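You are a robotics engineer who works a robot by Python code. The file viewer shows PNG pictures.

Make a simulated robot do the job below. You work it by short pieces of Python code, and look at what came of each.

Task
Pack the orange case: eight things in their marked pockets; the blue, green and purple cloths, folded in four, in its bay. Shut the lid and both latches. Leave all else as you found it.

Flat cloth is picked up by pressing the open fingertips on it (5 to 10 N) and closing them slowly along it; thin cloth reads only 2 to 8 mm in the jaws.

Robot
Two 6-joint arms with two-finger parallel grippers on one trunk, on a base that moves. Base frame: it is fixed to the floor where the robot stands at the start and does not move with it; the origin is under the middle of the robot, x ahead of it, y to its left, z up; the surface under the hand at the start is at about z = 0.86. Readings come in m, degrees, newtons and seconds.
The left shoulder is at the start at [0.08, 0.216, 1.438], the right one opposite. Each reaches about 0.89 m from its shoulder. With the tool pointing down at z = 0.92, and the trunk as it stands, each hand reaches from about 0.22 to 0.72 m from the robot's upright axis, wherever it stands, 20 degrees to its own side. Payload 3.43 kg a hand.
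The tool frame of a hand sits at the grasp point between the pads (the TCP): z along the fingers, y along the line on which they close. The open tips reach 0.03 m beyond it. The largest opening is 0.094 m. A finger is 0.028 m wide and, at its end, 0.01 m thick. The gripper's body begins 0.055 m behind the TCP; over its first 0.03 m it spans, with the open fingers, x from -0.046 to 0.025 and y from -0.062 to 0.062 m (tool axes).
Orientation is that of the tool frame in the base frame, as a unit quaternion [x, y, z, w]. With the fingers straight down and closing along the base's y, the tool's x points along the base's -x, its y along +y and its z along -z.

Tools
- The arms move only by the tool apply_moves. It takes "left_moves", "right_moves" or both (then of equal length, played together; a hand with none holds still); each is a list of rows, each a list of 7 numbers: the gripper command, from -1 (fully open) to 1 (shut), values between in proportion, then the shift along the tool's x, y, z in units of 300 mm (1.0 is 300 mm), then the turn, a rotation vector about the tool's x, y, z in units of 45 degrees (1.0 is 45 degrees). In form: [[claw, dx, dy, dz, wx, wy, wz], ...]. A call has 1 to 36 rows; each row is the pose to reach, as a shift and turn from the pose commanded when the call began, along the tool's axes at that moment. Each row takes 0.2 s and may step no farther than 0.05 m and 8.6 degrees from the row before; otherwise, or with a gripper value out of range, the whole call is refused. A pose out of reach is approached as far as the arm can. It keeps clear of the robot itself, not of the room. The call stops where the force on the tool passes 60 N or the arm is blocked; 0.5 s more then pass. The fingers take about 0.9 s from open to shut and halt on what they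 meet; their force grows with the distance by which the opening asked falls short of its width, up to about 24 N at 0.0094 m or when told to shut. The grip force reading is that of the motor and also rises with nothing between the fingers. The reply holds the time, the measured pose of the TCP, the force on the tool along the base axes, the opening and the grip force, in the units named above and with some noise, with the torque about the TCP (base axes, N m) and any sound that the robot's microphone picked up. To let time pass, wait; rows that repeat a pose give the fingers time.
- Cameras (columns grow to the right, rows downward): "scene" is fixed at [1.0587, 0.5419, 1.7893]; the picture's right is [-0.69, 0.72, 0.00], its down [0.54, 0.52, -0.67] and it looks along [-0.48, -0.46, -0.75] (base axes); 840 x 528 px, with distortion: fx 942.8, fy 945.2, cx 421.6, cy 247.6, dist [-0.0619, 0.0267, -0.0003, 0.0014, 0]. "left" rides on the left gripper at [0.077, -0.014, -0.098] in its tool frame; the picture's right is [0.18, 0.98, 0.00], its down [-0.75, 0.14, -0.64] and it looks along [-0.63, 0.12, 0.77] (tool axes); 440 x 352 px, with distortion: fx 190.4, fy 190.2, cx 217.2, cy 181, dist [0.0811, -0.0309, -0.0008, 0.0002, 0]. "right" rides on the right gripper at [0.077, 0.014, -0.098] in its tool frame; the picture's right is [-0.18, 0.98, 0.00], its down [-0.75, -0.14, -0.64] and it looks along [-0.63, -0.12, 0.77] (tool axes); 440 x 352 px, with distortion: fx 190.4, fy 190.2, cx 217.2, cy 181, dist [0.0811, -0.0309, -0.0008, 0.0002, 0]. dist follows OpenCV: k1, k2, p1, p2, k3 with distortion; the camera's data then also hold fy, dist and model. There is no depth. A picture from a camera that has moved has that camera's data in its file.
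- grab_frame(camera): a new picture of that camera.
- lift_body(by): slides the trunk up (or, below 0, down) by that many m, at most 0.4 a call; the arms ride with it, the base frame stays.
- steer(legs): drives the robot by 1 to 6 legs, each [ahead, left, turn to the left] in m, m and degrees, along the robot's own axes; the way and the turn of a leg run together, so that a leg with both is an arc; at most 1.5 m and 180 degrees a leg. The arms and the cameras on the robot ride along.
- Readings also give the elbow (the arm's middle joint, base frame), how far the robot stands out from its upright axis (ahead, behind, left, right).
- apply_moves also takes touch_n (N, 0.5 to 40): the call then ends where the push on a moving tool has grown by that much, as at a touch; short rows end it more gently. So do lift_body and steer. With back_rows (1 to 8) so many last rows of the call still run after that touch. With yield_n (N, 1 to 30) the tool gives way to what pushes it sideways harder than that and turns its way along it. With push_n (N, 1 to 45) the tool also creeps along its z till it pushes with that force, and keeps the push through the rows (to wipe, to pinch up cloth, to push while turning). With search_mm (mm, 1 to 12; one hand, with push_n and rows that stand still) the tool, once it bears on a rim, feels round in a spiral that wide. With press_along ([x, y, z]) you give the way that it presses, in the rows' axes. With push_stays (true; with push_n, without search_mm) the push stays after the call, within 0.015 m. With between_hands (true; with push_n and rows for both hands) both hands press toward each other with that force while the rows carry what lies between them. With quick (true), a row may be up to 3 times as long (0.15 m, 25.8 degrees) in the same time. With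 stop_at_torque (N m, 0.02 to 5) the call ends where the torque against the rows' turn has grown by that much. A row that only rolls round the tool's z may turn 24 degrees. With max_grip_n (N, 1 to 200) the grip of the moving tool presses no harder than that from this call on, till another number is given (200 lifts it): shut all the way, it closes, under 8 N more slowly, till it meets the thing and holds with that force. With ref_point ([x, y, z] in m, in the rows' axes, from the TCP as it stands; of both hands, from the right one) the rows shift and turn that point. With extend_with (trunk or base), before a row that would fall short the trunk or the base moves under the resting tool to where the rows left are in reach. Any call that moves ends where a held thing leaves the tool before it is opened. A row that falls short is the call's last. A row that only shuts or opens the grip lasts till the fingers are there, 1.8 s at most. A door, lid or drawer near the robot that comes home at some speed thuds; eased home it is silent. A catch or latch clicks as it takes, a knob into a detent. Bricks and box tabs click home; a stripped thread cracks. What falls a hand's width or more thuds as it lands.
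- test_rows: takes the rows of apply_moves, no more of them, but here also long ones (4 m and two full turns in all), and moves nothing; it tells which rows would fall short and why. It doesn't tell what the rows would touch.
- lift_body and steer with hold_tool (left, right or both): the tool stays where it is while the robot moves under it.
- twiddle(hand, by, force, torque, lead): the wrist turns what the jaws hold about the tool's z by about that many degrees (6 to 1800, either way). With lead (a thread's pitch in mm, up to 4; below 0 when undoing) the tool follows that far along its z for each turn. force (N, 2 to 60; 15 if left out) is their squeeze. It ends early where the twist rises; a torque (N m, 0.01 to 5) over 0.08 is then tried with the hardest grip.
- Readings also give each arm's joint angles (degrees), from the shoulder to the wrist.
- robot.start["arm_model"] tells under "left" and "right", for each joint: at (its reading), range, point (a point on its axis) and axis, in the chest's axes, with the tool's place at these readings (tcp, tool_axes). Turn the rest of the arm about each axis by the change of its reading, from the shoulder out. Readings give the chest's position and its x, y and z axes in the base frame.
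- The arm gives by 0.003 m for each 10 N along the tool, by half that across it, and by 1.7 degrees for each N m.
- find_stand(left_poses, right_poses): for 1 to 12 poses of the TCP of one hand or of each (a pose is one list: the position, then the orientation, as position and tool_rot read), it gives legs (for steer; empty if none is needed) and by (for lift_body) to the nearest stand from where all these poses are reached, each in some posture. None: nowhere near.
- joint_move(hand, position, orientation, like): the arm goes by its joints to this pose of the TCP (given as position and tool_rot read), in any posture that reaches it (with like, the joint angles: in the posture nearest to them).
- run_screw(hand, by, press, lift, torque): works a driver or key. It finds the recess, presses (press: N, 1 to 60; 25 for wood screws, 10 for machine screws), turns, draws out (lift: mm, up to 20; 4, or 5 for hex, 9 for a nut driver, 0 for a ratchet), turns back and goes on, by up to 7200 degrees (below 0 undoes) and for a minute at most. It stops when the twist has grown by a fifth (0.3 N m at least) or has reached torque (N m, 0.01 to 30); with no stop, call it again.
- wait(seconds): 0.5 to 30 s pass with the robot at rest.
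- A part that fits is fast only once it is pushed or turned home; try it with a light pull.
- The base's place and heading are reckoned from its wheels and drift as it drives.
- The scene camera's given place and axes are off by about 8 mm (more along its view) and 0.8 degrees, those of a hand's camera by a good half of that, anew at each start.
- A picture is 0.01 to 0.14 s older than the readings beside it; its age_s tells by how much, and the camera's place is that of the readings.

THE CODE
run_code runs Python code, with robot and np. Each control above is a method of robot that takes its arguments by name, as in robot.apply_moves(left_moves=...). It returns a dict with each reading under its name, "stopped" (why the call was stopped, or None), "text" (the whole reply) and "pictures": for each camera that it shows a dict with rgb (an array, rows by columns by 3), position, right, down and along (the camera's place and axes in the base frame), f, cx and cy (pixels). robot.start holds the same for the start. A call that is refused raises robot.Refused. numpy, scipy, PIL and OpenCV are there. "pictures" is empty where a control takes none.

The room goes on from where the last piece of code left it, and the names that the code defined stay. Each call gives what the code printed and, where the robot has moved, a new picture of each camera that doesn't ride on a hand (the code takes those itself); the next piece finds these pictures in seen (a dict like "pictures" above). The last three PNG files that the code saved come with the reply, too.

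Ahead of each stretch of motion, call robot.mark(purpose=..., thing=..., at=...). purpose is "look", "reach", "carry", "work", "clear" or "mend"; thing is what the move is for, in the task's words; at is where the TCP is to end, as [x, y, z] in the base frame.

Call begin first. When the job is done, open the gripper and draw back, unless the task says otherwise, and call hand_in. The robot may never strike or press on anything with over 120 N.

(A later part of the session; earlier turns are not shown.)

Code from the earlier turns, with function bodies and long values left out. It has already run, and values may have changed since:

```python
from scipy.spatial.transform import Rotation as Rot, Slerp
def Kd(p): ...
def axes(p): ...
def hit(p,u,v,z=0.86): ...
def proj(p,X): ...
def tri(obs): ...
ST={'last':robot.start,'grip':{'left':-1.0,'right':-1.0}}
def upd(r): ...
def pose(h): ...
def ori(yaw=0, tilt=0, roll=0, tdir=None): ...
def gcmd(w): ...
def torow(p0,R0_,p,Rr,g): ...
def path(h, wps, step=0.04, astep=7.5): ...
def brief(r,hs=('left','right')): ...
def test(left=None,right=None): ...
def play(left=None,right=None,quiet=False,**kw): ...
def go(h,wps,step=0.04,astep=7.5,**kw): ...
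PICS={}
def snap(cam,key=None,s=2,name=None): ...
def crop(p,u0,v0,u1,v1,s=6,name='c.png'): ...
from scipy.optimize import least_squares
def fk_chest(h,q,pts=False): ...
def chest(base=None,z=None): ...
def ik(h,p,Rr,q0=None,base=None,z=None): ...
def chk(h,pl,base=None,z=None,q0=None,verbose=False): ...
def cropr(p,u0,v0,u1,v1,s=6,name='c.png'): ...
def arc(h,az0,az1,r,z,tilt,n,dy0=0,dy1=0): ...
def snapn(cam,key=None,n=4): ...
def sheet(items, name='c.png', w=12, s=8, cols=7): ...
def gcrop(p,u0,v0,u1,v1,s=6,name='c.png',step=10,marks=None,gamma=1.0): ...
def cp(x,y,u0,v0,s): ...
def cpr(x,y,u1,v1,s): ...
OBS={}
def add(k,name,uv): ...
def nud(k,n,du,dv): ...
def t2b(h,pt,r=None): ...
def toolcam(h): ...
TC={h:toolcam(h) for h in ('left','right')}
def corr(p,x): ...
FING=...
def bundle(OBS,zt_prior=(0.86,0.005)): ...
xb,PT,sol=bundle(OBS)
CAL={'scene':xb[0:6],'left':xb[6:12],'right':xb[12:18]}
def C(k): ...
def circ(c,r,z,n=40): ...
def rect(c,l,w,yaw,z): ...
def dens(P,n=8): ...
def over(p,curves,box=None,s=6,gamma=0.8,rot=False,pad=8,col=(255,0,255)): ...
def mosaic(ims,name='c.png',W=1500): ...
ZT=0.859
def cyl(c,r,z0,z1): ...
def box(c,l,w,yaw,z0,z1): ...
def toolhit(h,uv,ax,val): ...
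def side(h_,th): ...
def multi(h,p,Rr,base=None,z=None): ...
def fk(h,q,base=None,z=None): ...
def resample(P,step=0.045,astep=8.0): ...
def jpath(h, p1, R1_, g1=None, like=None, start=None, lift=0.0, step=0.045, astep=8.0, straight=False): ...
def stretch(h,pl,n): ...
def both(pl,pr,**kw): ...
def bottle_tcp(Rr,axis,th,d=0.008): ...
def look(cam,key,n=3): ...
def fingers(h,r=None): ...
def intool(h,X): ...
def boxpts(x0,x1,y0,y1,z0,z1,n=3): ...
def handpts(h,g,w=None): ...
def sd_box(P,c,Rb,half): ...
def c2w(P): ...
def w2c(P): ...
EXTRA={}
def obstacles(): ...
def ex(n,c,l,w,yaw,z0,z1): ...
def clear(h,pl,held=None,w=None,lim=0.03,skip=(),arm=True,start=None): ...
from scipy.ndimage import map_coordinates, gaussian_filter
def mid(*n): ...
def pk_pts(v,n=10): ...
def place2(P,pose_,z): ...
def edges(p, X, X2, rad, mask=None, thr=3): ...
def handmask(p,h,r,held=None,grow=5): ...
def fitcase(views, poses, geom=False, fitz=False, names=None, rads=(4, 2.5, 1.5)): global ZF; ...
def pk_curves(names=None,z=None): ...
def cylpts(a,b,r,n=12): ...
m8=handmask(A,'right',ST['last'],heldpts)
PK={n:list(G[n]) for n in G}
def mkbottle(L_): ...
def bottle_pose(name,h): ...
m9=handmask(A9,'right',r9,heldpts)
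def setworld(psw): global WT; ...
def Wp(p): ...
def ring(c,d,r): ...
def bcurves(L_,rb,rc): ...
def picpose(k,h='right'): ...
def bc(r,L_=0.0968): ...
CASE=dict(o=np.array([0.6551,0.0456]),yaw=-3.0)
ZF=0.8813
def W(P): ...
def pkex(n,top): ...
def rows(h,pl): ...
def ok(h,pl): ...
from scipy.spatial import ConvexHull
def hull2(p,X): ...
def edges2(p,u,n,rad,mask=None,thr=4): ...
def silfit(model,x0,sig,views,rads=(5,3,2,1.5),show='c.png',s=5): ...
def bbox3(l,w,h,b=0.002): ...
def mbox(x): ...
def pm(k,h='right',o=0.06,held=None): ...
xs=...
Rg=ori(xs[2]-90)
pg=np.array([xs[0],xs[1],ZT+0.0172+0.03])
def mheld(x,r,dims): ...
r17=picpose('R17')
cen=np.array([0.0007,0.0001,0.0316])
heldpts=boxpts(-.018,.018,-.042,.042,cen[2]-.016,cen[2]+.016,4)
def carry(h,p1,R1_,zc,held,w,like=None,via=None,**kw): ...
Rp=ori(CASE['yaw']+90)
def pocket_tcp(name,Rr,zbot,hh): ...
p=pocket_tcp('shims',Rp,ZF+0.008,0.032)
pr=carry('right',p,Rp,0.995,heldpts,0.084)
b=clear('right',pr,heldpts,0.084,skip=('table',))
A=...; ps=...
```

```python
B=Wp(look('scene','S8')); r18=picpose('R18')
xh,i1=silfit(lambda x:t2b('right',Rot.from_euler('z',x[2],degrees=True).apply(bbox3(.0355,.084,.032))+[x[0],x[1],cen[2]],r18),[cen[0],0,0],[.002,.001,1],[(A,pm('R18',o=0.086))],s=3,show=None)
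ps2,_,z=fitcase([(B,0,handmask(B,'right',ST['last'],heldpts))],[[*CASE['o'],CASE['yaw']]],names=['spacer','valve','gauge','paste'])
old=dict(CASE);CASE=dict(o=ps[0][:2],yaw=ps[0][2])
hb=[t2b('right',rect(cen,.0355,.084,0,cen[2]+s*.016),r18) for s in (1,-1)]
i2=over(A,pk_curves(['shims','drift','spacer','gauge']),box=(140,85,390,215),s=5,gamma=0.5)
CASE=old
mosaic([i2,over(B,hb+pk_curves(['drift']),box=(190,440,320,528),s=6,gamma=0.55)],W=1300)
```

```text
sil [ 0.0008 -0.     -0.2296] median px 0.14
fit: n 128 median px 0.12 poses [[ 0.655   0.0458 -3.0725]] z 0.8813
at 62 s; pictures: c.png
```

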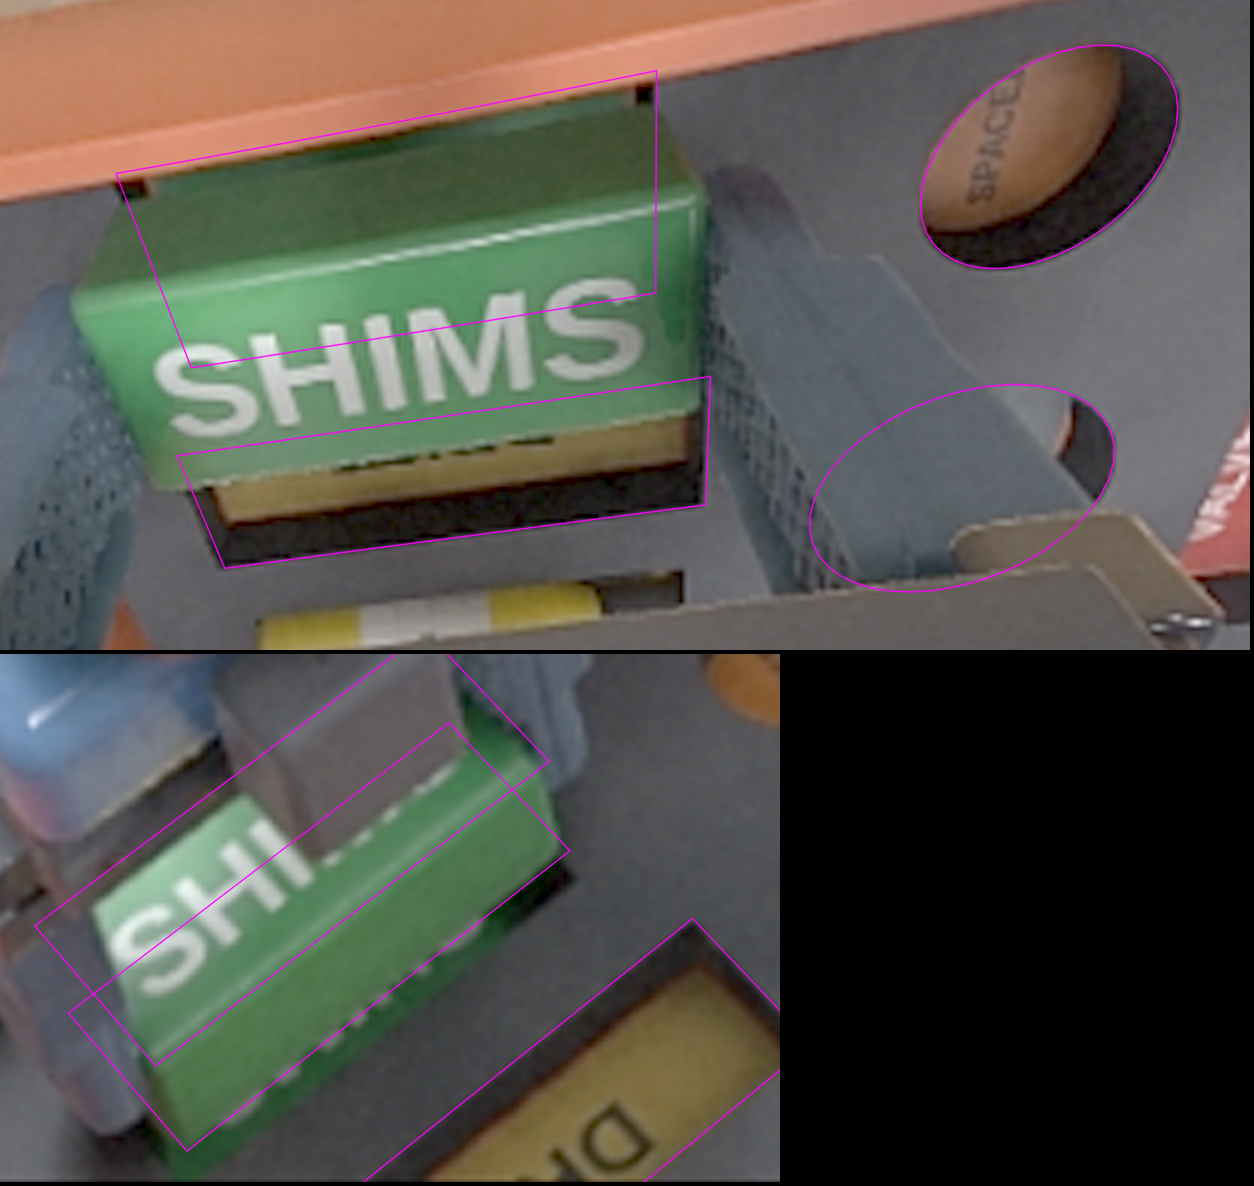

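```python
ZP=0.8655
def pocket_tcp2(name,Rr,zbot,hh,ps): return place2(np.array([PK[name][:2]]),ps,zbot+hh/2)[0]-Rr.apply(cen)
p=pocket_tcp2('shims',Rp,ZP+0.001,0.032,ps[0]+[0.0002,0.0002,0])
r=go('right',[(p+[0,0,0.019],Rp),(p+[0,0,0.012],Rp,None,2),(p,Rp,None,2)],touch_n=6); print(p)
if not r['stopped']:
    robot.mark(purpose='clear',thing='shims',at=list(map(float,p+[0,0,0.07])))
    go('right',[(p,Rp,-1.0)],quiet=True)
    go('right',[(p+[0,0,0.03],Rp,None),(p+[0,0,0.07],Rp,None)])
A=look('right','R19');mosaic([over(A,pk_curves(['shims','drift']),box=(0,0,440,230),s=2)])
```

```text
t=63.9 stopped=stopped in row 5 (right hand): the force on the tool changed by as much as was asked; the commanded pose now lies on the row's line, as far along as the tool got
 right p=[0.8594, 0.0752, 0.9284] q=[-0.689, 0.725, 0.002, -0.002] F=[-0.4, 0.4, -0.7] open=0.0842 gf=23.8 j=[-32.3, 21.2, 0.0, 79.0, 0.2, -100.4, -54.9]
  >right joints allow a turn about the tool's z of: [220.0, -110.0]
  >stopped in row 5 (right hand): the force on the tool changed by as much as was asked; the commanded pose now lies on the row's line, as far along as the tool got
[0.8593 0.0747 0.9141]
at 64 s; pictures: scene, c.png
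```

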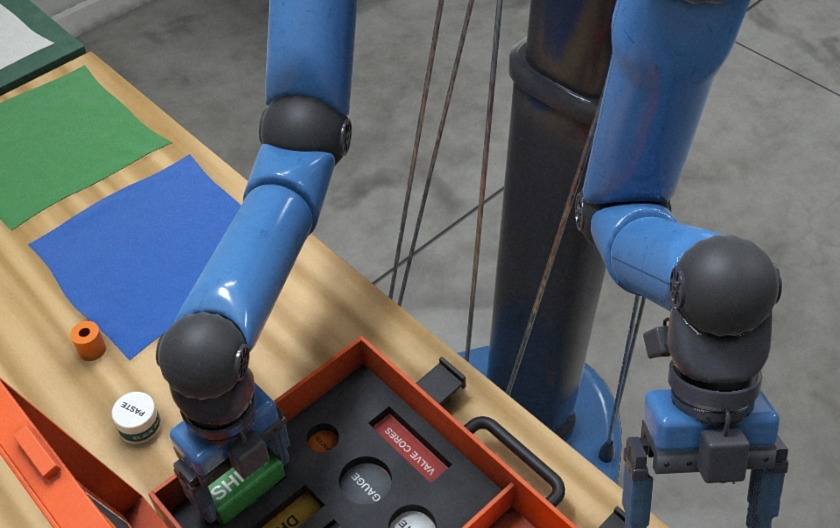

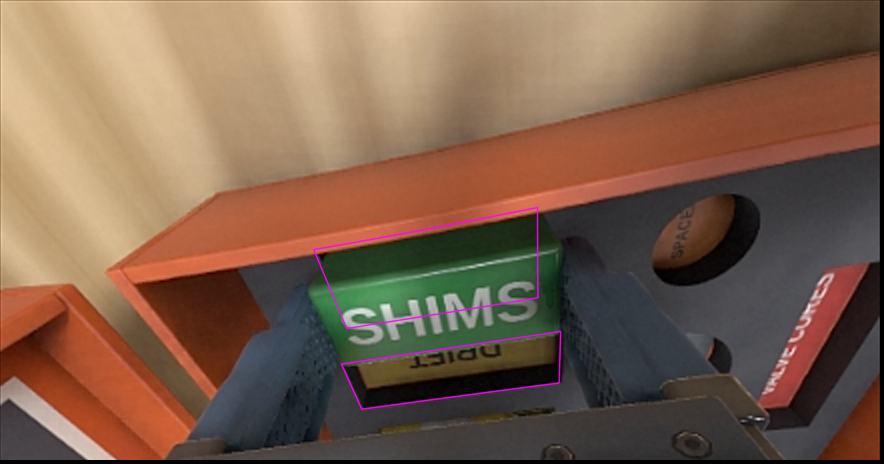

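```python
B=Wp(look('scene','S9',6)); r19=picpose('R19')
m=handmask(A,'right',ST['last'],heldpts)
ps,_,z=fitcase([(A,0,m)],[ps[0]],names=['spacer','drift','gauge'])
xh,i1=silfit(lambda x:t2b('right',Rot.from_euler('z',x[2],degrees=True).apply(bbox3(.0355,.084,.032))+[x[0],x[1],cen[2]],r19),[cen[0],0,0],[.002,.001,1],[(A,pm('R19',o=0.086))],s=3,show=None)
Xc=t2b('right',[xh[0],xh[1],cen[2]+.016],r19); print('box bottom centre',Xc,'pocket',place2(np.array([PK['shims'][:2]]),ps[0],ZF), 'yaw',Rot.from_quat(r19['right_tool_rot']).as_euler('zyx',degrees=True))
mosaic([over(B,[c2w([[0,0,0],[0,0,0.001]])],box=(195,445,300,528),s=8,gamma=0.55),over(A,[c2w([[0,0,0],[0,0,0.001]])],box=(145,95,295,150),s=8,gamma=0.45)],W=1300)
```

```text
fit: n 63 median px 0.34 poses [[ 0.653   0.0452 -2.9584]] z 0.8813
sil [ 0.0006  0.0003 -0.0456] median px 0.13
box bottom centre [0.8578 0.0741 0.881 ] pocket [[0.8589 0.0738 0.8813]] yaw [  92.897    -0.2224 -179.876 ]
at 64 s; pictures: c.png
```

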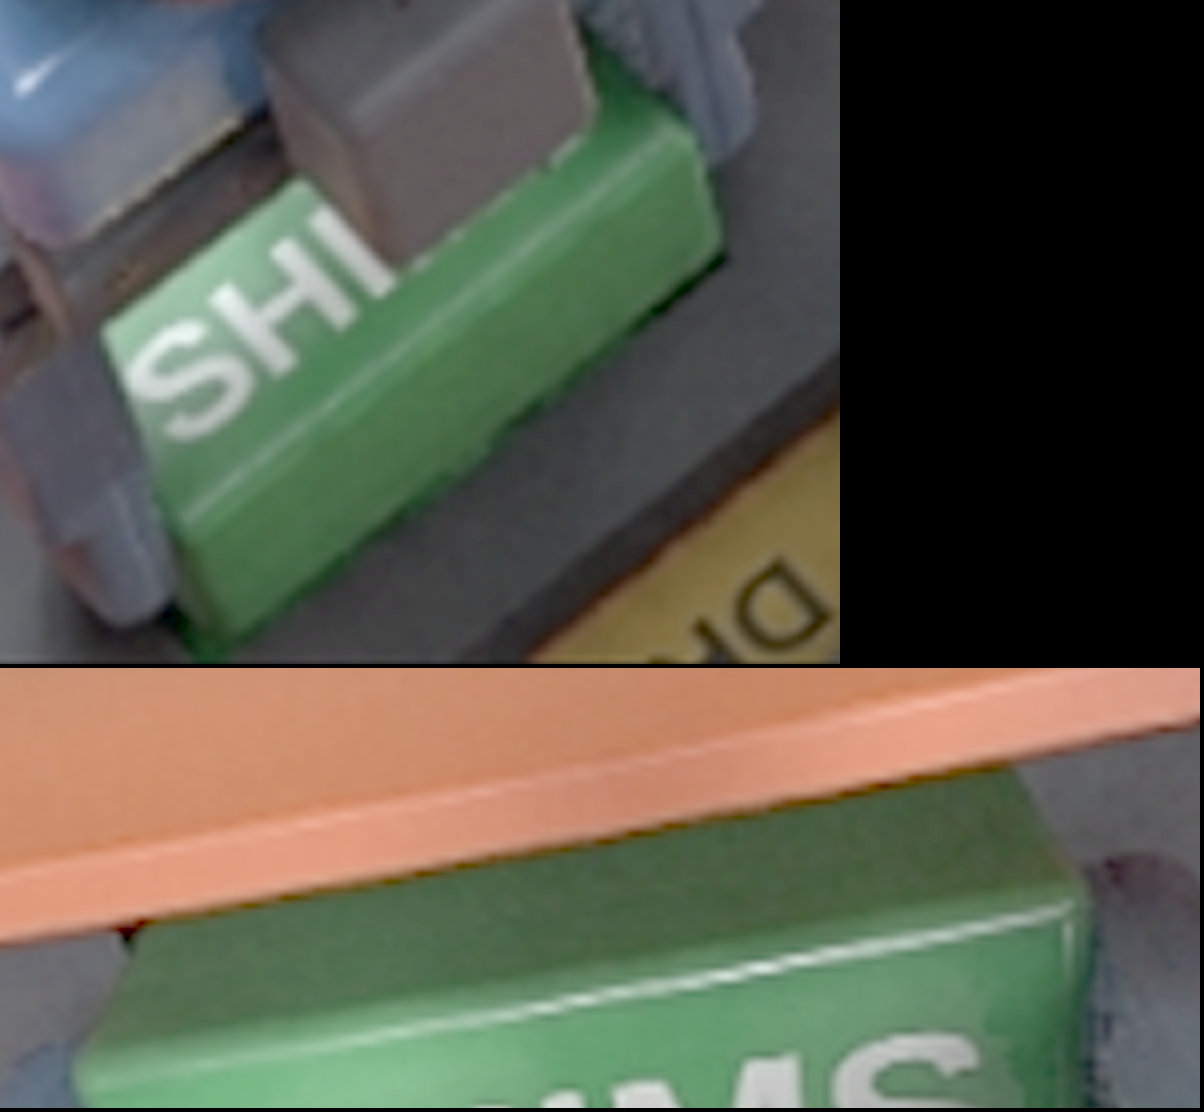

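```python
def seat(h,d,depth,name,gopen,rise=0.07,tol=0.002,n=6):
    p0,R0_=pose(h); d=np.array(d,float)
    r=go(h,[(p0+d+[0,0,0.001],None),(p0+d-[0,0,0.004],None,None,2),(p0+d-[0,0,depth],None,None,2)],touch_n=n)
    p1=pose(h)[0]
    if p0[2]-p1[2]>depth-tol: release(h,name,gopen,rise)
def release(h,name,gopen,rise=0.07,g2=None):
    p1=pose(h)[0]; robot.mark(purpose='clear',thing=name,at=list(map(float,p1+[0,0,rise])))
    go(h,[(None,None,gopen)],quiet=True)
    go(h,[(p1+[0,0,0.03],None,None),(p1+[0,0,rise],None,g2)])
seat('right',[0.0015,0,0],0.0148,'shims',-1.0)
A=look('right','R20');mosaic([over(A,pk_curves(['shims','drift']),box=(0,0,440,230),s=2)])
```

```text
t=65.4 stopped=None
 right p=[0.8609, 0.0744, 0.9137] q=[-0.688, 0.725, 0.001, -0.002] F=[-0.7, -1.6, -2.5] open=0.0842 gf=23.7 j=[-32.1, 21.3, 0.0, 76.2, 0.1, -97.7, -55.0]
  >right joints allow a turn about the tool's z of: [220.0, -110.0]
t=67.4 stopped=None
 right p=[0.8603, 0.0746, 0.9832] q=[-0.689, 0.725, 0.001, -0.001] F=[-0.1, 0.3, -2.5] open=0.094 gf=0.1 j=[-32.2, 22.6, 0.0, 86.9, 0.1, -109.6, -55.0]
  >right joints allow a turn about the tool's z of: [220.0, -110.0]
at 67 s; pictures: scene, c.png
```

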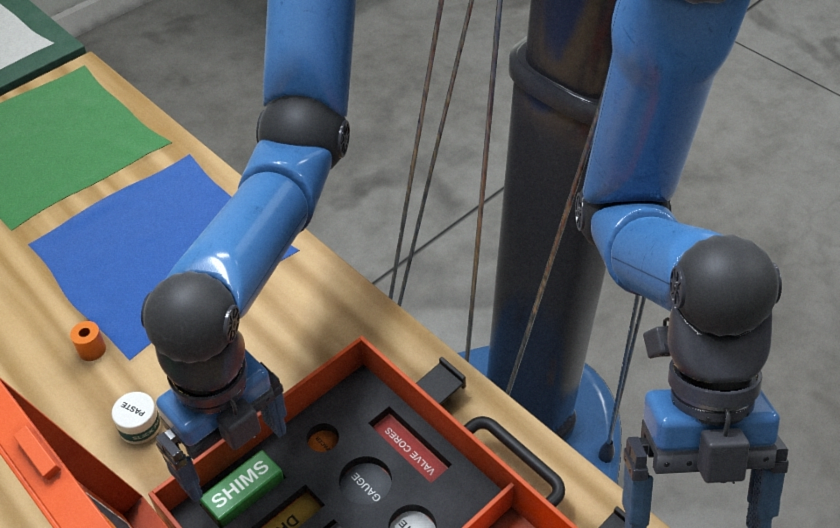

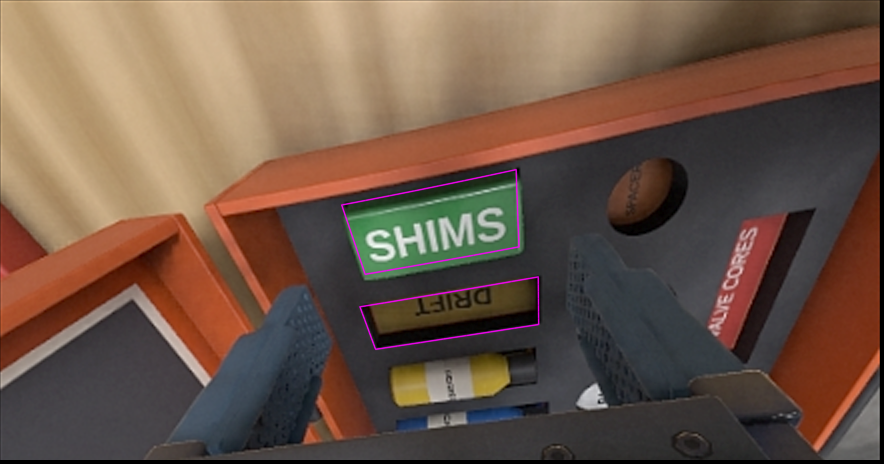

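```python
pkex('shims',0.898)
ps_=[robot.grab_frame(camera='right')['pictures']['right'] for i in range(5)]
print(np.array([p['position'] for p in ps_]), np.array([p['along'] for p in ps_]))
print(picpose('R20'),pose('right')[0])
pa=W([0.8766,-0.0854,0]); Rg=ori(87)
pr=path('right',[([0.865,0.02,0.99],Rg,None),([pa[0],pa[1]+0.01,0.975],Rg,gcmd(0.07)),([pa[0],pa[1],0.955],Rg,None)],step=0.045)
b=clear('right',pr)
if ok('right',pr) and min([d for d,i in b.values()]+[1])>0.01:
    robot.mark(purpose='reach',thing='paste',at=[float(pa[0]),float(pa[1]),0.906])
    play(right=pr); A=look('right','R21')
    def mcyl(x): return np.vstack([circ(x,x[2]/2-b_,z,32) for b_,z in ((.0012,ZT),(0,ZT+.0012),(0,ZT+x[3]-.0012),(.0012,ZT+x[3]))])
    xs,_=silfit(mcyl,[pa[0],pa[1],0.048,0.035],[.004,.004,.002,.003],[(A,pm('R21',o=0.07)),(Wp(C('S2')),None),(C('R11'),None)],s=4)
```

```text
[[ 0.8417 -0.0026  1.0813]
 [ 0.8417 -0.0026  1.0813]
 [ 0.8417 -0.0026  1.0813]
 [ 0.8417 -0.0026  1.0813]
 [ 0.8417 -0.0026  1.0813]] [[ 0.1468  0.6244 -0.7672]
 [ 0.1468  0.6244 -0.7672]
 [ 0.1468  0.6244 -0.7672]
 [ 0.1468  0.6244 -0.7672]
 [ 0.1468  0.6244 -0.7672]]
{'right_position': array([0.859 , 0.0739, 0.9834]), 'right_tool_rot': array([-0.6889,  0.7249,  0.0015, -0.0005]), 'right_opening': 0.0308} [0.8603 0.0746 0.9832]
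clearance mm: fing-rightw 26@0, fing-lid 29@1 | rows 6
t=69.7 stopped=None
 right p=[0.8867, -0.0864, 0.956] q=[-0.688, 0.725, -0.001, 0.001] F=[-2.1, 0.2, -0.6] open=0.0698 gf=0.1 j=[-12.6, 15.6, 0.0, 92.2, -0.1, -107.6, -74.6]
  >right joints allow a turn about the tool's z of: [240.0, -90.0]
sil [ 0.8863 -0.0857  0.047   0.038 ] median px 0.35
at 70 s; pictures: scene, c.png
```

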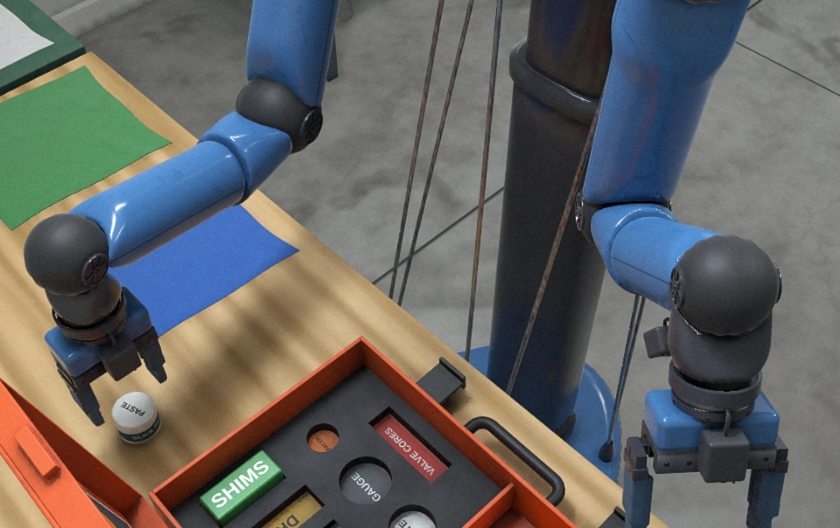

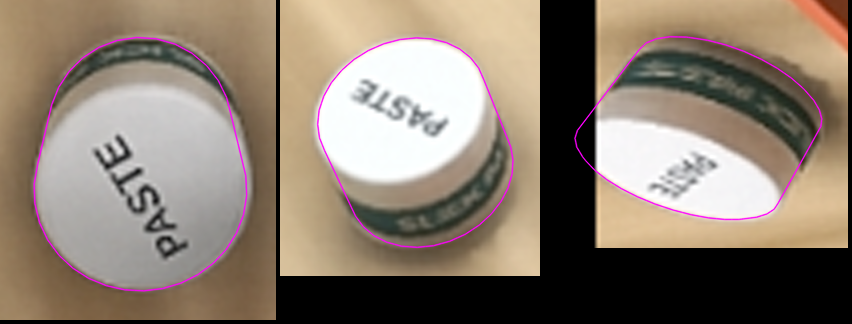

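```python
RD={'R1':([0.5203,-0.4202,1.1897],[0.232,0.931,-0.066,0.274]),'R2':([-0.0052,-0.693,1.1911],[0.8,0.509,-0.213,0.235]),'R3':([0.3792,-0.5991,1.1888],[0.415,0.853,-0.142,0.284]),'R4':([0.5629,-0.2565,1.19],[0.045,0.955,-0.016,0.293]),
'R5':([0.6096,-0.0967,0.9422],[0.703,0.398,0.544,-0.226]),'R6':([0.6593,-0.0406,0.9106],[0.728,0.341,0.54,-0.25]),'R7':([0.4608,0.1405,1.0307],[0.018,0.989,-0.003,0.145]),'R8':([0.8302,0.1718,1.0311],[0.02,0.989,-0.002,0.146]),
'R9':([0.864,0.182,0.9319],[0.024,0.989,-0.003,0.145]),'R10':([0.8644,0.182,0.9154],[0.028,0.988,-0.003,0.15]),'R11':([0.8542,0.1725,1.0053],[0.028,0.988,-0.004,0.149]),'R12':([0.8096,-0.4559,0.9371],[0.802,-0.057,0.593,0.041]),
'R13':([0.8764,-0.4654,0.9166],[0.802,-0.056,0.593,0.041]),'R14':([0.8683,0.2378,0.9351],[0.025,0.989,-0.002,0.149]),'R15':([0.86,0.2061,1.006],[0.028,0.989,-0.002,0.148]),'R16':([0.9482,-0.3753,0.9754],[0.472,0.882,0.001,-0.004]),
'R17':([0.945,-0.3751,0.9066],[0.457,0.889,0,0]),'R18':([0.8603,0.0749,0.9364],[-0.689,0.725,0,0.001]),'R19':([0.8594,0.0752,0.9284],[-0.689,0.725,0.002,-0.002]),'R20':([0.8603,0.0746,0.9832],[-0.689,0.725,0.001,-0.001]),'R21':([0.8867,-0.0864,0.956],[-0.688,0.725,-0.001,0.001])}
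P_=[];A_=[]
for k,(p,q) in RD.items():
    Rr=Rot.from_quat(q); P_.append(Rr.inv().apply(PICS[k]['position']-np.array(p))); A_.append((Rr.inv()*Rot.from_matrix(axes(PICS[k]))).as_quat())
print(np.mean(P_,0),np.std(P_,0)); Am=Rot.from_quat(A_).mean(); print(Am.as_matrix().T, np.degrees(np.std([(Am.inv()*Rot.from_quat(a)).as_rotvec() for a in A_],0)))
print(TC['right']['position'],axes(TC['right']).T)
```

```text
[ 0.0771  0.014  -0.0981] [0.0006 0.0008 0.0004]
[[-0.1839  0.983  -0.0001]
 [-0.7538 -0.1411 -0.6417]
 [-0.6308 -0.1179  0.7669]] [0.046  0.0587 0.0349]
[ 0.0771  0.0137 -0.098 ] [[-0.1839  0.9829 -0.0012]
 [-0.7545 -0.1419 -0.6408]
 [-0.63   -0.1169  0.7677]]
at 70 s; pictures: none, as the robot has not moved
```

```python
TC['right']['position']=np.array([0.0771,0.014,-0.0981]); TC['right']['right'],TC['right']['down'],TC['right']['along']=Am.as_matrix().T
mir=np.array([1,-1,1]); TC['left']['position']=TC['right']['position']*mir; TC['left']['right']=-TC['right']['right']*mir; TC['left']['down']=TC['right']['down']*mir; TC['left']['along']=TC['right']['along']*mir
hs=boxpts(-.018,.018,-.042,.042,.0156,.0476,2); hb1=cylpts([-0.0425,0,0.0375],[0.0512,0,0.0088],.016); hb2=cylpts([-0.048,0,0.0398],[0.0605,0,0.0065],.018)
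VW={'R8':(.031,hb1,['shims','drift','degr','oil','spacer','gauge']),'R9':(.031,hb1,['shims','drift','degr','oil']),'R11':(.06,None,['shims','drift','oil']),'R14':(.035,hb2,['drift','oil','shims']),'R15':(.06,None,['shims','drift']),
    'R18':(.085,hs,['spacer','drift','gauge','valve']),'R19':(.085,hs,['spacer','drift','gauge','valve']),'R20':(.094,None,['spacer','drift','gauge','valve'])}
D=[]
for k,(o,hd,ns) in VW.items():
    p=C(k);m=pm(k,o=o,held=hd); ps0=[0.6551,0.0456,-3.0] if int(k[1:])<16 else [0.653,0.0452,-2.97]
    for n in ns:
        P,N=pk_pts(np.array(PK[n])); X=place2(P,ps0,ZF); c=(X-p['position'])@axes(p); vis=(c[:,0]**2+c[:,1]**2)/c[:,2]**2<2
        E,nn,okk=edges(p,X,place2(P+N*.001,ps0,ZF),2,m); okk&=vis
        if okk.sum()>2: D.append((k,P[okk],E[okk],nn[okk]))
Rn=[k for k in ('R0','R1','R3','R4')]
def f(x):
    res=[((proj(corr(PICS[k],x[:6]),place2(P,x[6:9],x[9]))-E)*nn).sum(1)/0.6 for k,P,E,nn in D]
    w,o,tz=x[10:13]; xs_,zs,y1,y2=xb[24:28]
    G_=[[w,-o,tz],[-w,-o,tz],[w,o,tz],[-w,o,tz]]
    res.append((proj(corr(TC['right'],x[:6]),G_)-np.array(FING['right'][:4])).ravel()/0.4)
    res.append([(w-.014)/.0005,(o-.0475)/.0007,(tz-.03)/.0007]); res.append(x[:3]/.004);res.append(x[3:6]/.007)
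    return np.concatenate(res)
so=least_squares(f,np.r_[CAL['right'],0.655,0.0456,-3,ZF,.0136,.0478,.0297],loss='cauchy',f_scale=1.5,x_scale='jac')
print(so.x,np.median(np.abs(so.fun)),so.fun[-17:-6]);print(CAL['right'])
```

```text
[-0.0001  0.0056 -0.0002 -0.0046 -0.0065 -0.0029  0.6542  0.0454 -3.0817
  0.8857  0.0134  0.0474  0.0245] 0.3026998817369488 [ 0.4646 -1.0471  0.338   0.6747  0.2288  0.2128  0.6089 -0.3827 -1.1101
 -0.19   -7.792 ]
[-0.0005  0.0034  0.0023 -0.001  -0.0019 -0.0005]
at 70 s; pictures: none, as the robot has not moved
```

```python
xb,PT,sol=bundle(OBS); CAL={'scene':xb[0:6],'left':xb[6:12],'right':xb[12:18]}
TCc={h:corr(TC[h],CAL[h]) for h in TC}
def look(cam,key,n=3):
    snapn(cam,key,n)
    if cam!='scene':
        r=picpose(key,cam); ST['last']=dict(ST['last']); ST['last'][cam+'_position']=np.round(r[cam+'_position'],4); ST['last'][cam+'_tool_rot']=r[cam+'_tool_rot']
    return C(key)
ps,_,_=fitcase([(C('R8'),0,m8),(C('R9'),0,m9)],[[0.655,0.0456,-3]],names=['shims','oil','drift','degr']); CASE=dict(o=ps[0][:2],yaw=ps[0][2])
psw,_,_=fitcase([(C('S5'),0,None)],[[0.6443,0.0454,-2.6]]); setworld(psw[0])
ps87,_,_=fitcase([(C('R18'),0,pm('R18',o=.085,held=hs)),(C('R20'),0,pm('R20',o=.094))],[[0.653,0.0452,-3]],names=['spacer','drift','gauge','valve'])
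A=look('right','R21')
xs,_=silfit(mcyl,[0.8855,-0.0857,0.0475,0.037],[.004,.004,.0005,.003],[(A,pm('R21',o=0.07))],s=4,show=None)
Rg=ori(87); pg=np.array([xs[0],xs[1],ZT+0.018+0.03])
go('right',[(pg+[0,0,0.02],Rg,gcmd(0.062)),(pg,Rg,None,2)],step=0.03,quiet=True)
r=go('right',[(pg,Rg,1.0)])
A=look('right','R22'); r22=picpose('R22')
cen=intool('right',[xs[0],xs[1],ZT+xs[3]/2]); print(cen)
def hcyl(x,r,d,hh,zc): return t2b('right',np.vstack([circ(x,d/2-b_,zc+z,32) for b_,z in ((.0012,-hh/2),(0,-hh/2+.0012),(0,hh/2-.0012),(.0012,hh/2))]),r)
xh,_=silfit(lambda x:hcyl(x,r22,x[2],x[3],cen[2]+(xs[3]-x[3])/2),[cen[0],0,0.0475,xs[3]],[.002,.001,.0005,.002],[(A,pm('R22',o=0.05))],s=4)
```

```text
rms 0.6243921405787938 max 3.6880831291636014
[[ 0.0002 -0.0097 -0.005  -0.0019 -0.0024 -0.0013]
 [-0.0013 -0.0025  0.0084  0.0019 -0.0094 -0.0067]
 [-0.0009  0.0033  0.0023 -0.0006 -0.001  -0.0002]]
planes [0.8587 0.881  0.9285] grip [ 0.0136  0.0479  0.0297  0.0248 -0.0646  0.0212  0.0388]
fit: n 208 median px 0.25 poses [[ 0.6549  0.0457 -3.019 ]] z 0.8813
fit: n 199 median px 0.12 poses [[ 0.6443  0.0456 -2.6067]] z 0.8813
fit: n 178 median px 0.40 poses [[ 0.6531  0.045  -3.0281]] z 0.8813
sil [ 0.886  -0.0847  0.0489  0.0343] median px 0.12
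t=71.9 stopped=None
 right p=[0.8863, -0.0842, 0.9063] q=[-0.688, 0.725, 0.003, -0.003] F=[0.3, -1.0, 0.5] open=0.0464 gf=24.0 j=[-12.8, 15.1, 0.0, 84.0, 0.1, -99.6, -74.3]
  >right joints allow a turn about the tool's z of: [240.0, -90.0]
[-0.0003 -0.0009  0.0301]
sil [-0.0009 -0.0002  0.0477  0.0369] median px 0.25
at 72 s; pictures: scene, c.png
```

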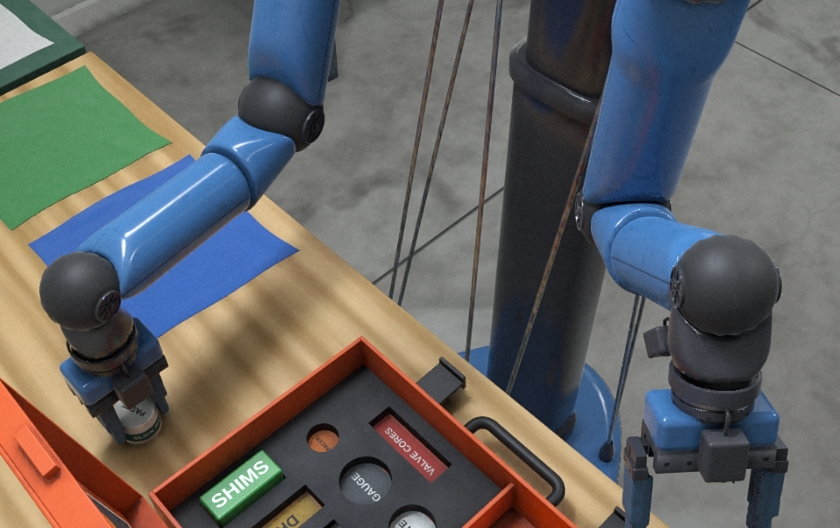

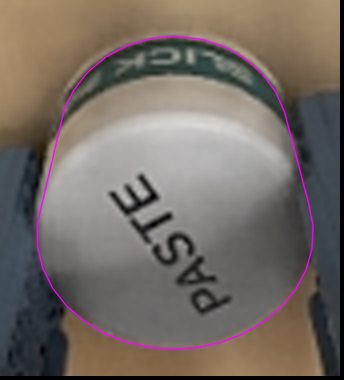

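```python
EXTRA.pop('paste',None)
cen=np.array([-0.0003,0,0.0476-0.018]); HH=0.036; heldpts=cylpts(cen+[0,0,HH/2],cen-[0,0,HH/2],0.0235)
def hover(name,Rp,w,key,psi,names,zc=0.995,thing=None,h='right',**kw):
    global A,ps
    p=pocket_tcp2(name,Rp,ZF+0.006,HH,psi)
    pr=carry(h,p,Rp,zc,heldpts,w,**kw)
    b=clear(h,pr,heldpts,w,skip=('table',))
    if ok(h,pr) and min([d for d,i in b.values()]+[1])>0.002:
        robot.mark(purpose='carry',thing=thing or name,at=list(map(float,p-[0,0,0.021])))
        play(**{h:pr}); A=look(h,key); m=handmask(A,h,ST['last'],heldpts)
        ps,_,z=fitcase([(A,0,m)],[psi],names=names)
        B=Wp(look('scene','S'+key))
        d=place2(np.array([PK[name][:2]]),ps[0],0)[0]-t2b(h,cen+[0,0,HH/2]); print('offset to pocket',d)
        global CASE
        old=CASE; CASE=dict(o=ps[0][:2],yaw=ps[0][2]); i1=over(A,pk_curves(names),box=(0,0,440,230),s=2,gamma=0.6); CASE=old
        mosaic([i1,over(B,[t2b(h,heldpts[:12].tolist()+[heldpts[0].tolist()])]+pk_curves([name]),s=5,pad=20,gamma=0.6)])
        return d
d=hover('paste',ori(87),0.047,'R23',ps87[0],['paste','gauge','valve','spacer'])
```

```text
clearance mm: held-foam 6@12, fing-oil_in 16@12, held-rightw 18@5, held-divider 19@11, fing-foam 24@12, held-oil_in 25@12, fing-divider 28@12, fing-degr_in 29@12 | rows 13
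t=74.9 stopped=None
 right p=[0.7654, 0.2325, 0.9338] q=[-0.688, 0.725, 0.001, 0.001] F=[0.6, -0.1, -1.8] open=0.0464 gf=24.0 j=[-52.9, 27.8, 0.0, 69.6, 0.0, -97.3, -34.2]
  >right joints allow a turn about the tool's z of: [200.0, -130.0]
fit: n 44 median px 0.25 poses [[ 0.6538  0.0457 -2.8892]] z 0.8813
offset to pocket [-0.0005  0.0011 -0.8862]
at 75 s; pictures: scene, c.png
```

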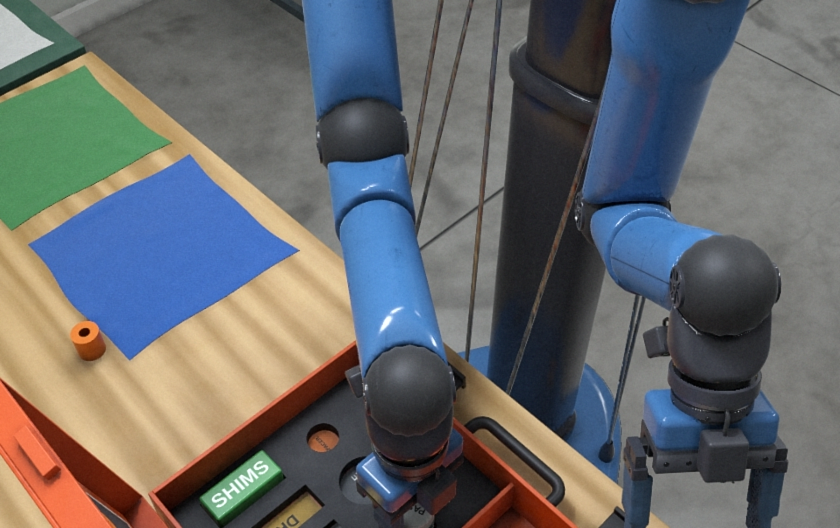

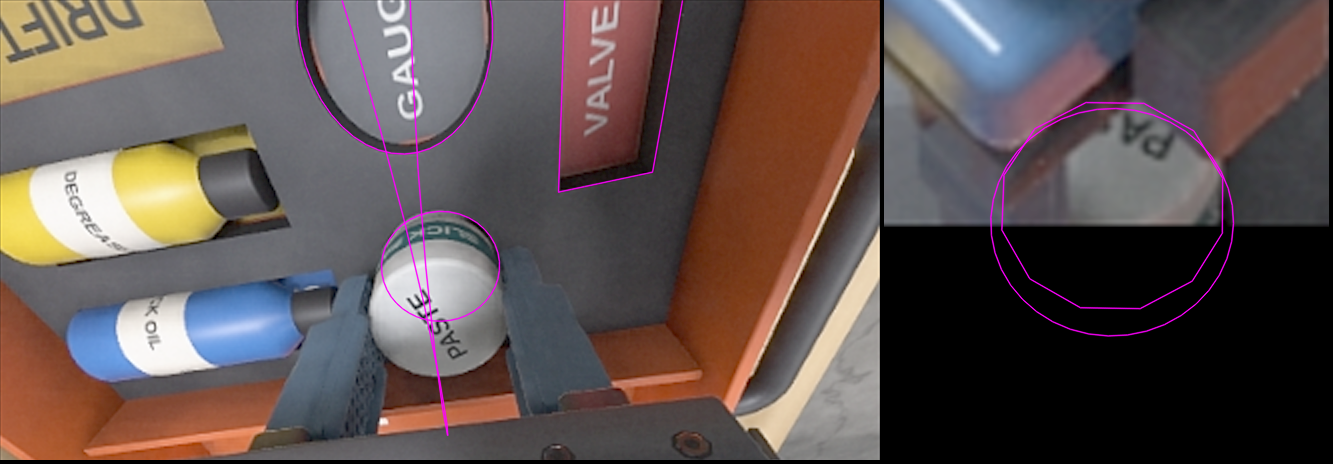

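```python
seat('right',[d[0],d[1]*0.8,0],0.8862-ZP-0.001,'paste',gcmd(0.054),rise=0.075)
A=look('right','R24');mosaic([over(A,pk_curves(['paste']),box=(0,0,440,230),s=2)])
```

```text
t=76.5 stopped=None
 right p=[0.7654, 0.2339, 0.9148] q=[-0.688, 0.725, 0.0, 0.0] F=[-1.3, 0.0, 0.3] open=0.0464 gf=24.0 j=[-53.0, 28.1, 0.0, 65.7, 0.0, -93.7, -34.2]
  >right joints allow a turn about the tool's z of: [200.0, -130.0]
t=78.1 stopped=None
 right p=[0.7658, 0.2335, 0.9898] q=[-0.688, 0.725, -0.004, 0.001] F=[-2.2, -0.4, -2.3] open=0.0542 gf=0.0 j=[-53.1, 28.9, 0.0, 77.8, -0.5, -106.7, -34.2]
  >right joints allow a turn about the tool's z of: [200.0, -130.0]
at 78 s; pictures: scene, c.png
```

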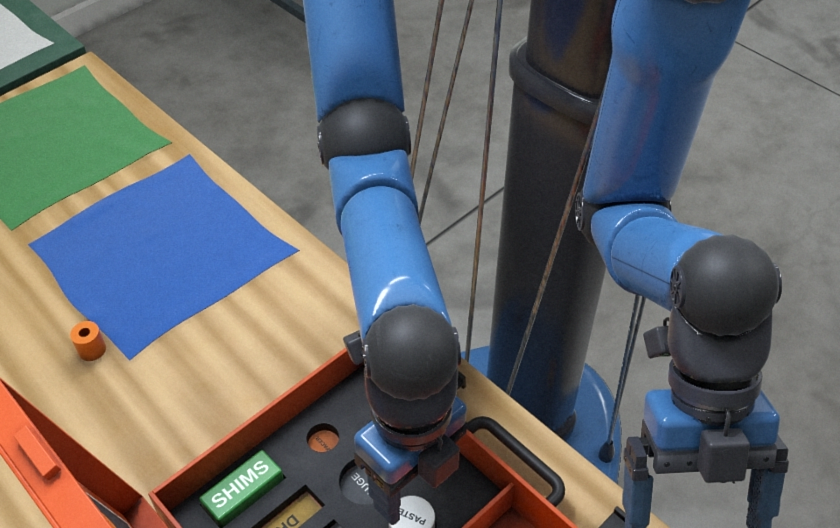

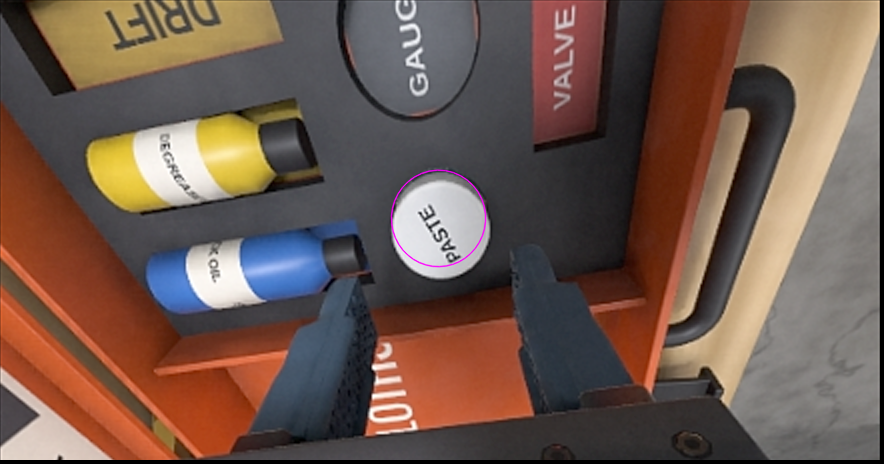

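```python
pkex('paste',0.902)
sp=W([0.8555,-0.2178,0]); Rg=ori(87)
pr=path('right',[([0.83,-0.02,0.99],Rg,None),([sp[0]-0.003,sp[1]+0.03,0.97],Rg,gcmd(0.055)),([sp[0],sp[1],0.95],Rg,None)],step=0.047)
b=clear('right',pr)
def pickcyl(key,x0,others,Rg,gpre,tip=0.018,h='right'):
    global A,cen,HH,heldpts,xs
    A=look(h,key)
    xs,i1=silfit(mcyl,x0,[.004,.004,.001,.002],[(A,pm(key,h,o=ST['last'][h+'_opening']))]+others,s=4,show=None)
    pg=np.array([xs[0],xs[1],ZT+tip+0.03])
    go(h,[(pg+[0,0,0.02],Rg,gcmd(gpre)),(pg,Rg,None,2)],step=0.03,quiet=True)
    r=go(h,[(pg,Rg,1.0)])
    A=look(h,key+'b'); rr=picpose(key+'b',h)
    cen=intool(h,[xs[0],xs[1],ZT+xs[3]/2]); print(cen)
    xh,i2=silfit(lambda x:hcyl(x,rr,x[2],x[3],cen[2]+(xs[3]-x[3])/2),[cen[0],0,r[h+'_opening']+0.0003,xs[3]],[.002,.001,.0005,.002],[(A,pm(key+'b',h,o=r[h+'_opening']+0.004))],s=4,show=None)
    mosaic(i1+i2); cen=np.array([(cen[0]+xh[0])/2,0,cen[2]]); HH=xs[3]; heldpts=cylpts(cen+[0,0,HH/2],cen-[0,0,HH/2],xh[2]/2)
if ok('right',pr) and min([d for d,i in b.values()]+[1])>0.01:
    robot.mark(purpose='reach',thing='spacer',at=[float(sp[0]),float(sp[1]),0.907])
    play(right=pr,quiet=True)
    pickcyl('R25',[sp[0],sp[1],0.033,0.036],[(Wp(C('S2')),None)],Rg,0.05)
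```

```text
row 5 IK short 0.0018 [ -23.   12.    0.  104.    0. -115.  -64.]
clearance mm: fing-spacer 27@10 | rows 11
sil [ 0.8632 -0.2194  0.0351  0.0352] median px 0.26
t=82.6 stopped=None
 right p=[0.8633, -0.2195, 0.9068] q=[-0.689, 0.725, 0.001, -0.001] F=[-0.5, 0.9, -0.4] open=0.0331 gf=24.6 j=[5.0, 9.6, 0.0, 91.5, 0.0, -101.2, -92.2]
  >right joints allow a turn about the tool's z of: [260.0, -80.0]
[-0.0009 -0.0009  0.0301]
sil [0.0005 0.     0.0336 0.0386] median px 0.12
at 83 s; pictures: scene, c.png
```

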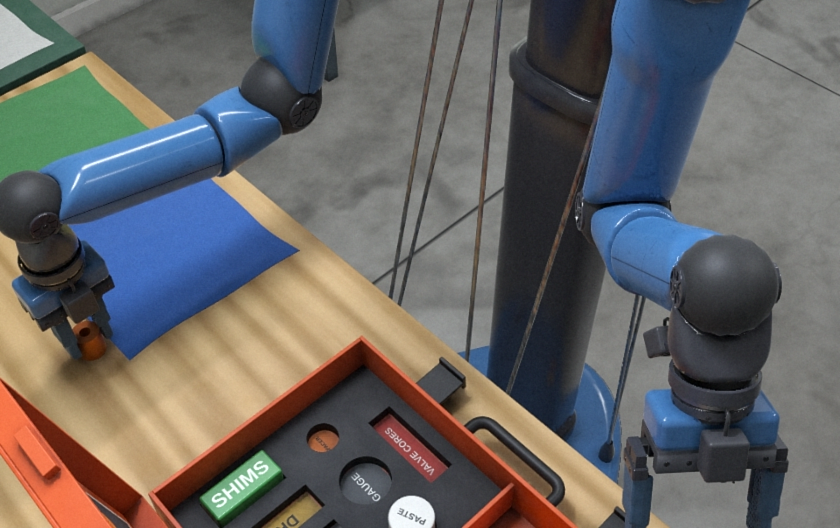

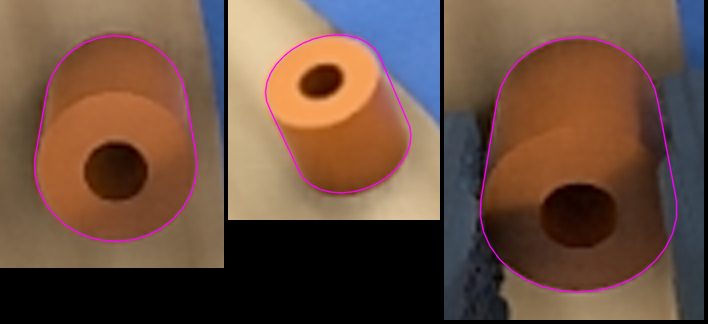

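```python
EXTRA.pop('spacer',None); cen[0]=0.0003
def shoulder(h):
    c,A_=chest(); return c+A_@np.array([0.0796,0.2156 if h=='left' else -0.2156,0])
def lean(h,pl,z0=0.95,k=140,mx=25):
    out=[];sh=shoulder(h)
    for p,Rr,g in pl:
        d=(p-sh)[:2];d/=np.linalg.norm(d); a=np.clip((p[2]-z0)*k,0,mx)
        out.append((p,Rot.from_rotvec(np.radians(a)*np.array([d[1],-d[0],0]))*Rr,g))
    return out
_carry=carry
def carry(h,p1,R1_,zc,held,w,**kw):
    pl=_carry(h,p1,R1_,zc,held,w,**kw)
    if kw.get('nolean'): return pl
    pl=lean(h,pl); P=[(*pose(h),ST['grip'][h])]+pl; out=[]
    for a,b in zip(P[:-1],P[1:]): out+=resample([a,b],0.049,8.5)
    return out
d=hover('spacer',ori(87),0.033,'R26',ps87[0],['spacer','gauge','valve'])
```

```text
clearance mm: held-foam 6@12, held-rightw 16@10, fing-foam 24@12, fing-rightw 28@12 | rows 13
t=85.7 stopped=None
 right p=[0.7575, 0.0878, 0.9342] q=[-0.688, 0.725, -0.001, 0.001] F=[-0.9, -0.5, -0.9] open=0.0328 gf=24.2 j=[-41.5, 9.2, 0.0, 97.0, -0.1, -106.1, -45.6]
  >right joints allow a turn about the tool's z of: [210.0, -120.0]
fit: n 24 median px 0.18 poses [[ 0.6521  0.0459 -3.3913]] z 0.8813
offset to pocket [-0.0012  0.0002 -0.8865]
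at 86 s; pictures: scene, c.png
```

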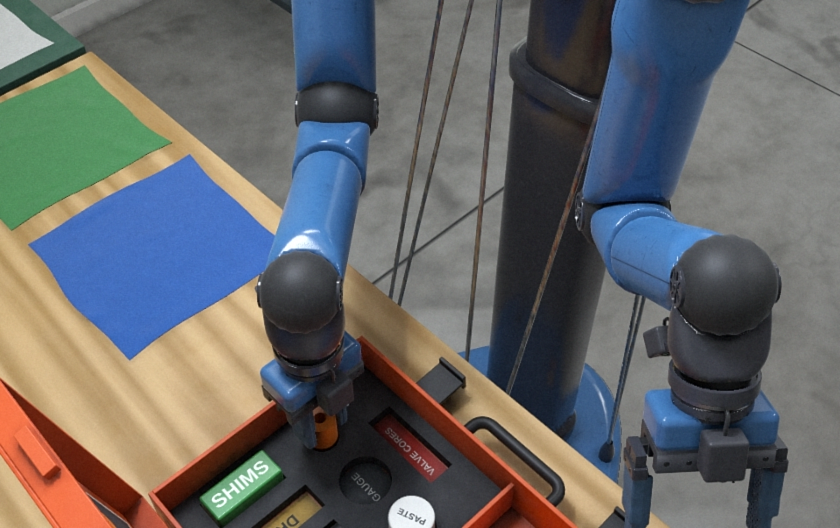

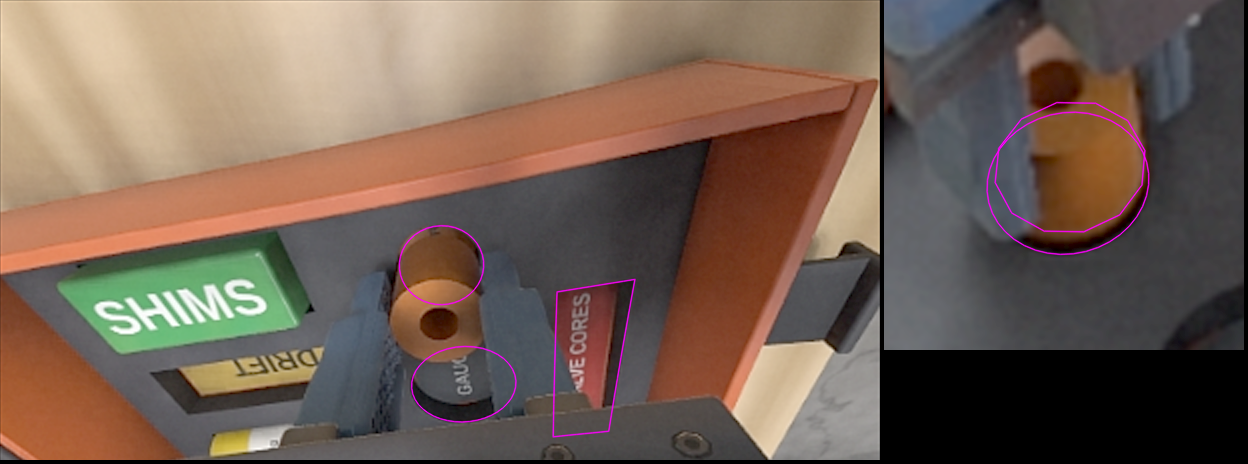

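```python
B=Wp(look('scene','S10',8))
pc=c2w([*PK['spacer'][:2],0]); pch=place2(np.array([PK['spacer'][:2]]),ps[0],0)[0]
mosaic([over(B,[circ(pc,0.0166,0.8865)],s=10,pad=8,gamma=0.5),over(B,[circ(pc,0.0001,0.8865)],box=(300,415,348,460),s=10,gamma=0.5),over(A,[circ(pch,0.0166,0.8865)],s=8,pad=8,gamma=0.5)])
```

```text
at 86 s; pictures: c.png
```

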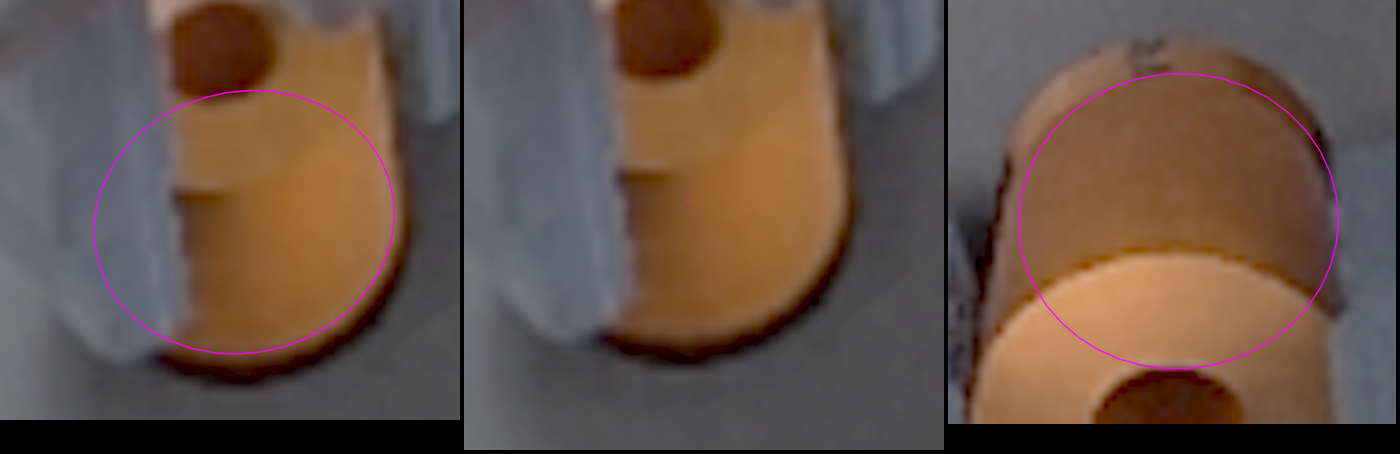

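```python
seat('right',[-0.0011,-0.0006,0],0.8865-ZP-0.001,'spacer',gcmd(0.041),rise=0.06)
A=look('right','R27');mosaic([over(A,pk_curves(['spacer']),box=(0,0,440,230),s=2)])
```

```text
t=87.3 stopped=None
 right p=[0.7566, 0.0872, 0.9138] q=[-0.688, 0.725, -0.001, 0.001] F=[-0.5, -1.6, -0.9] open=0.0328 gf=24.1 j=[-41.5, 8.6, 0.0, 94.1, -0.1, -102.6, -45.6]
  >right joints allow a turn about the tool's z of: [210.0, -120.0]
t=88.9 stopped=None
 right p=[0.7561, 0.0876, 0.9744] q=[-0.688, 0.725, -0.001, 0.001] F=[-1.2, 0.3, -2.2] open=0.041 gf=0.0 j=[-41.6, 10.4, 0.0, 102.8, -0.1, -113.1, -45.6]
  >right joints allow a turn about the tool's z of: [210.0, -120.0]
at 89 s; pictures: scene, c.png
```

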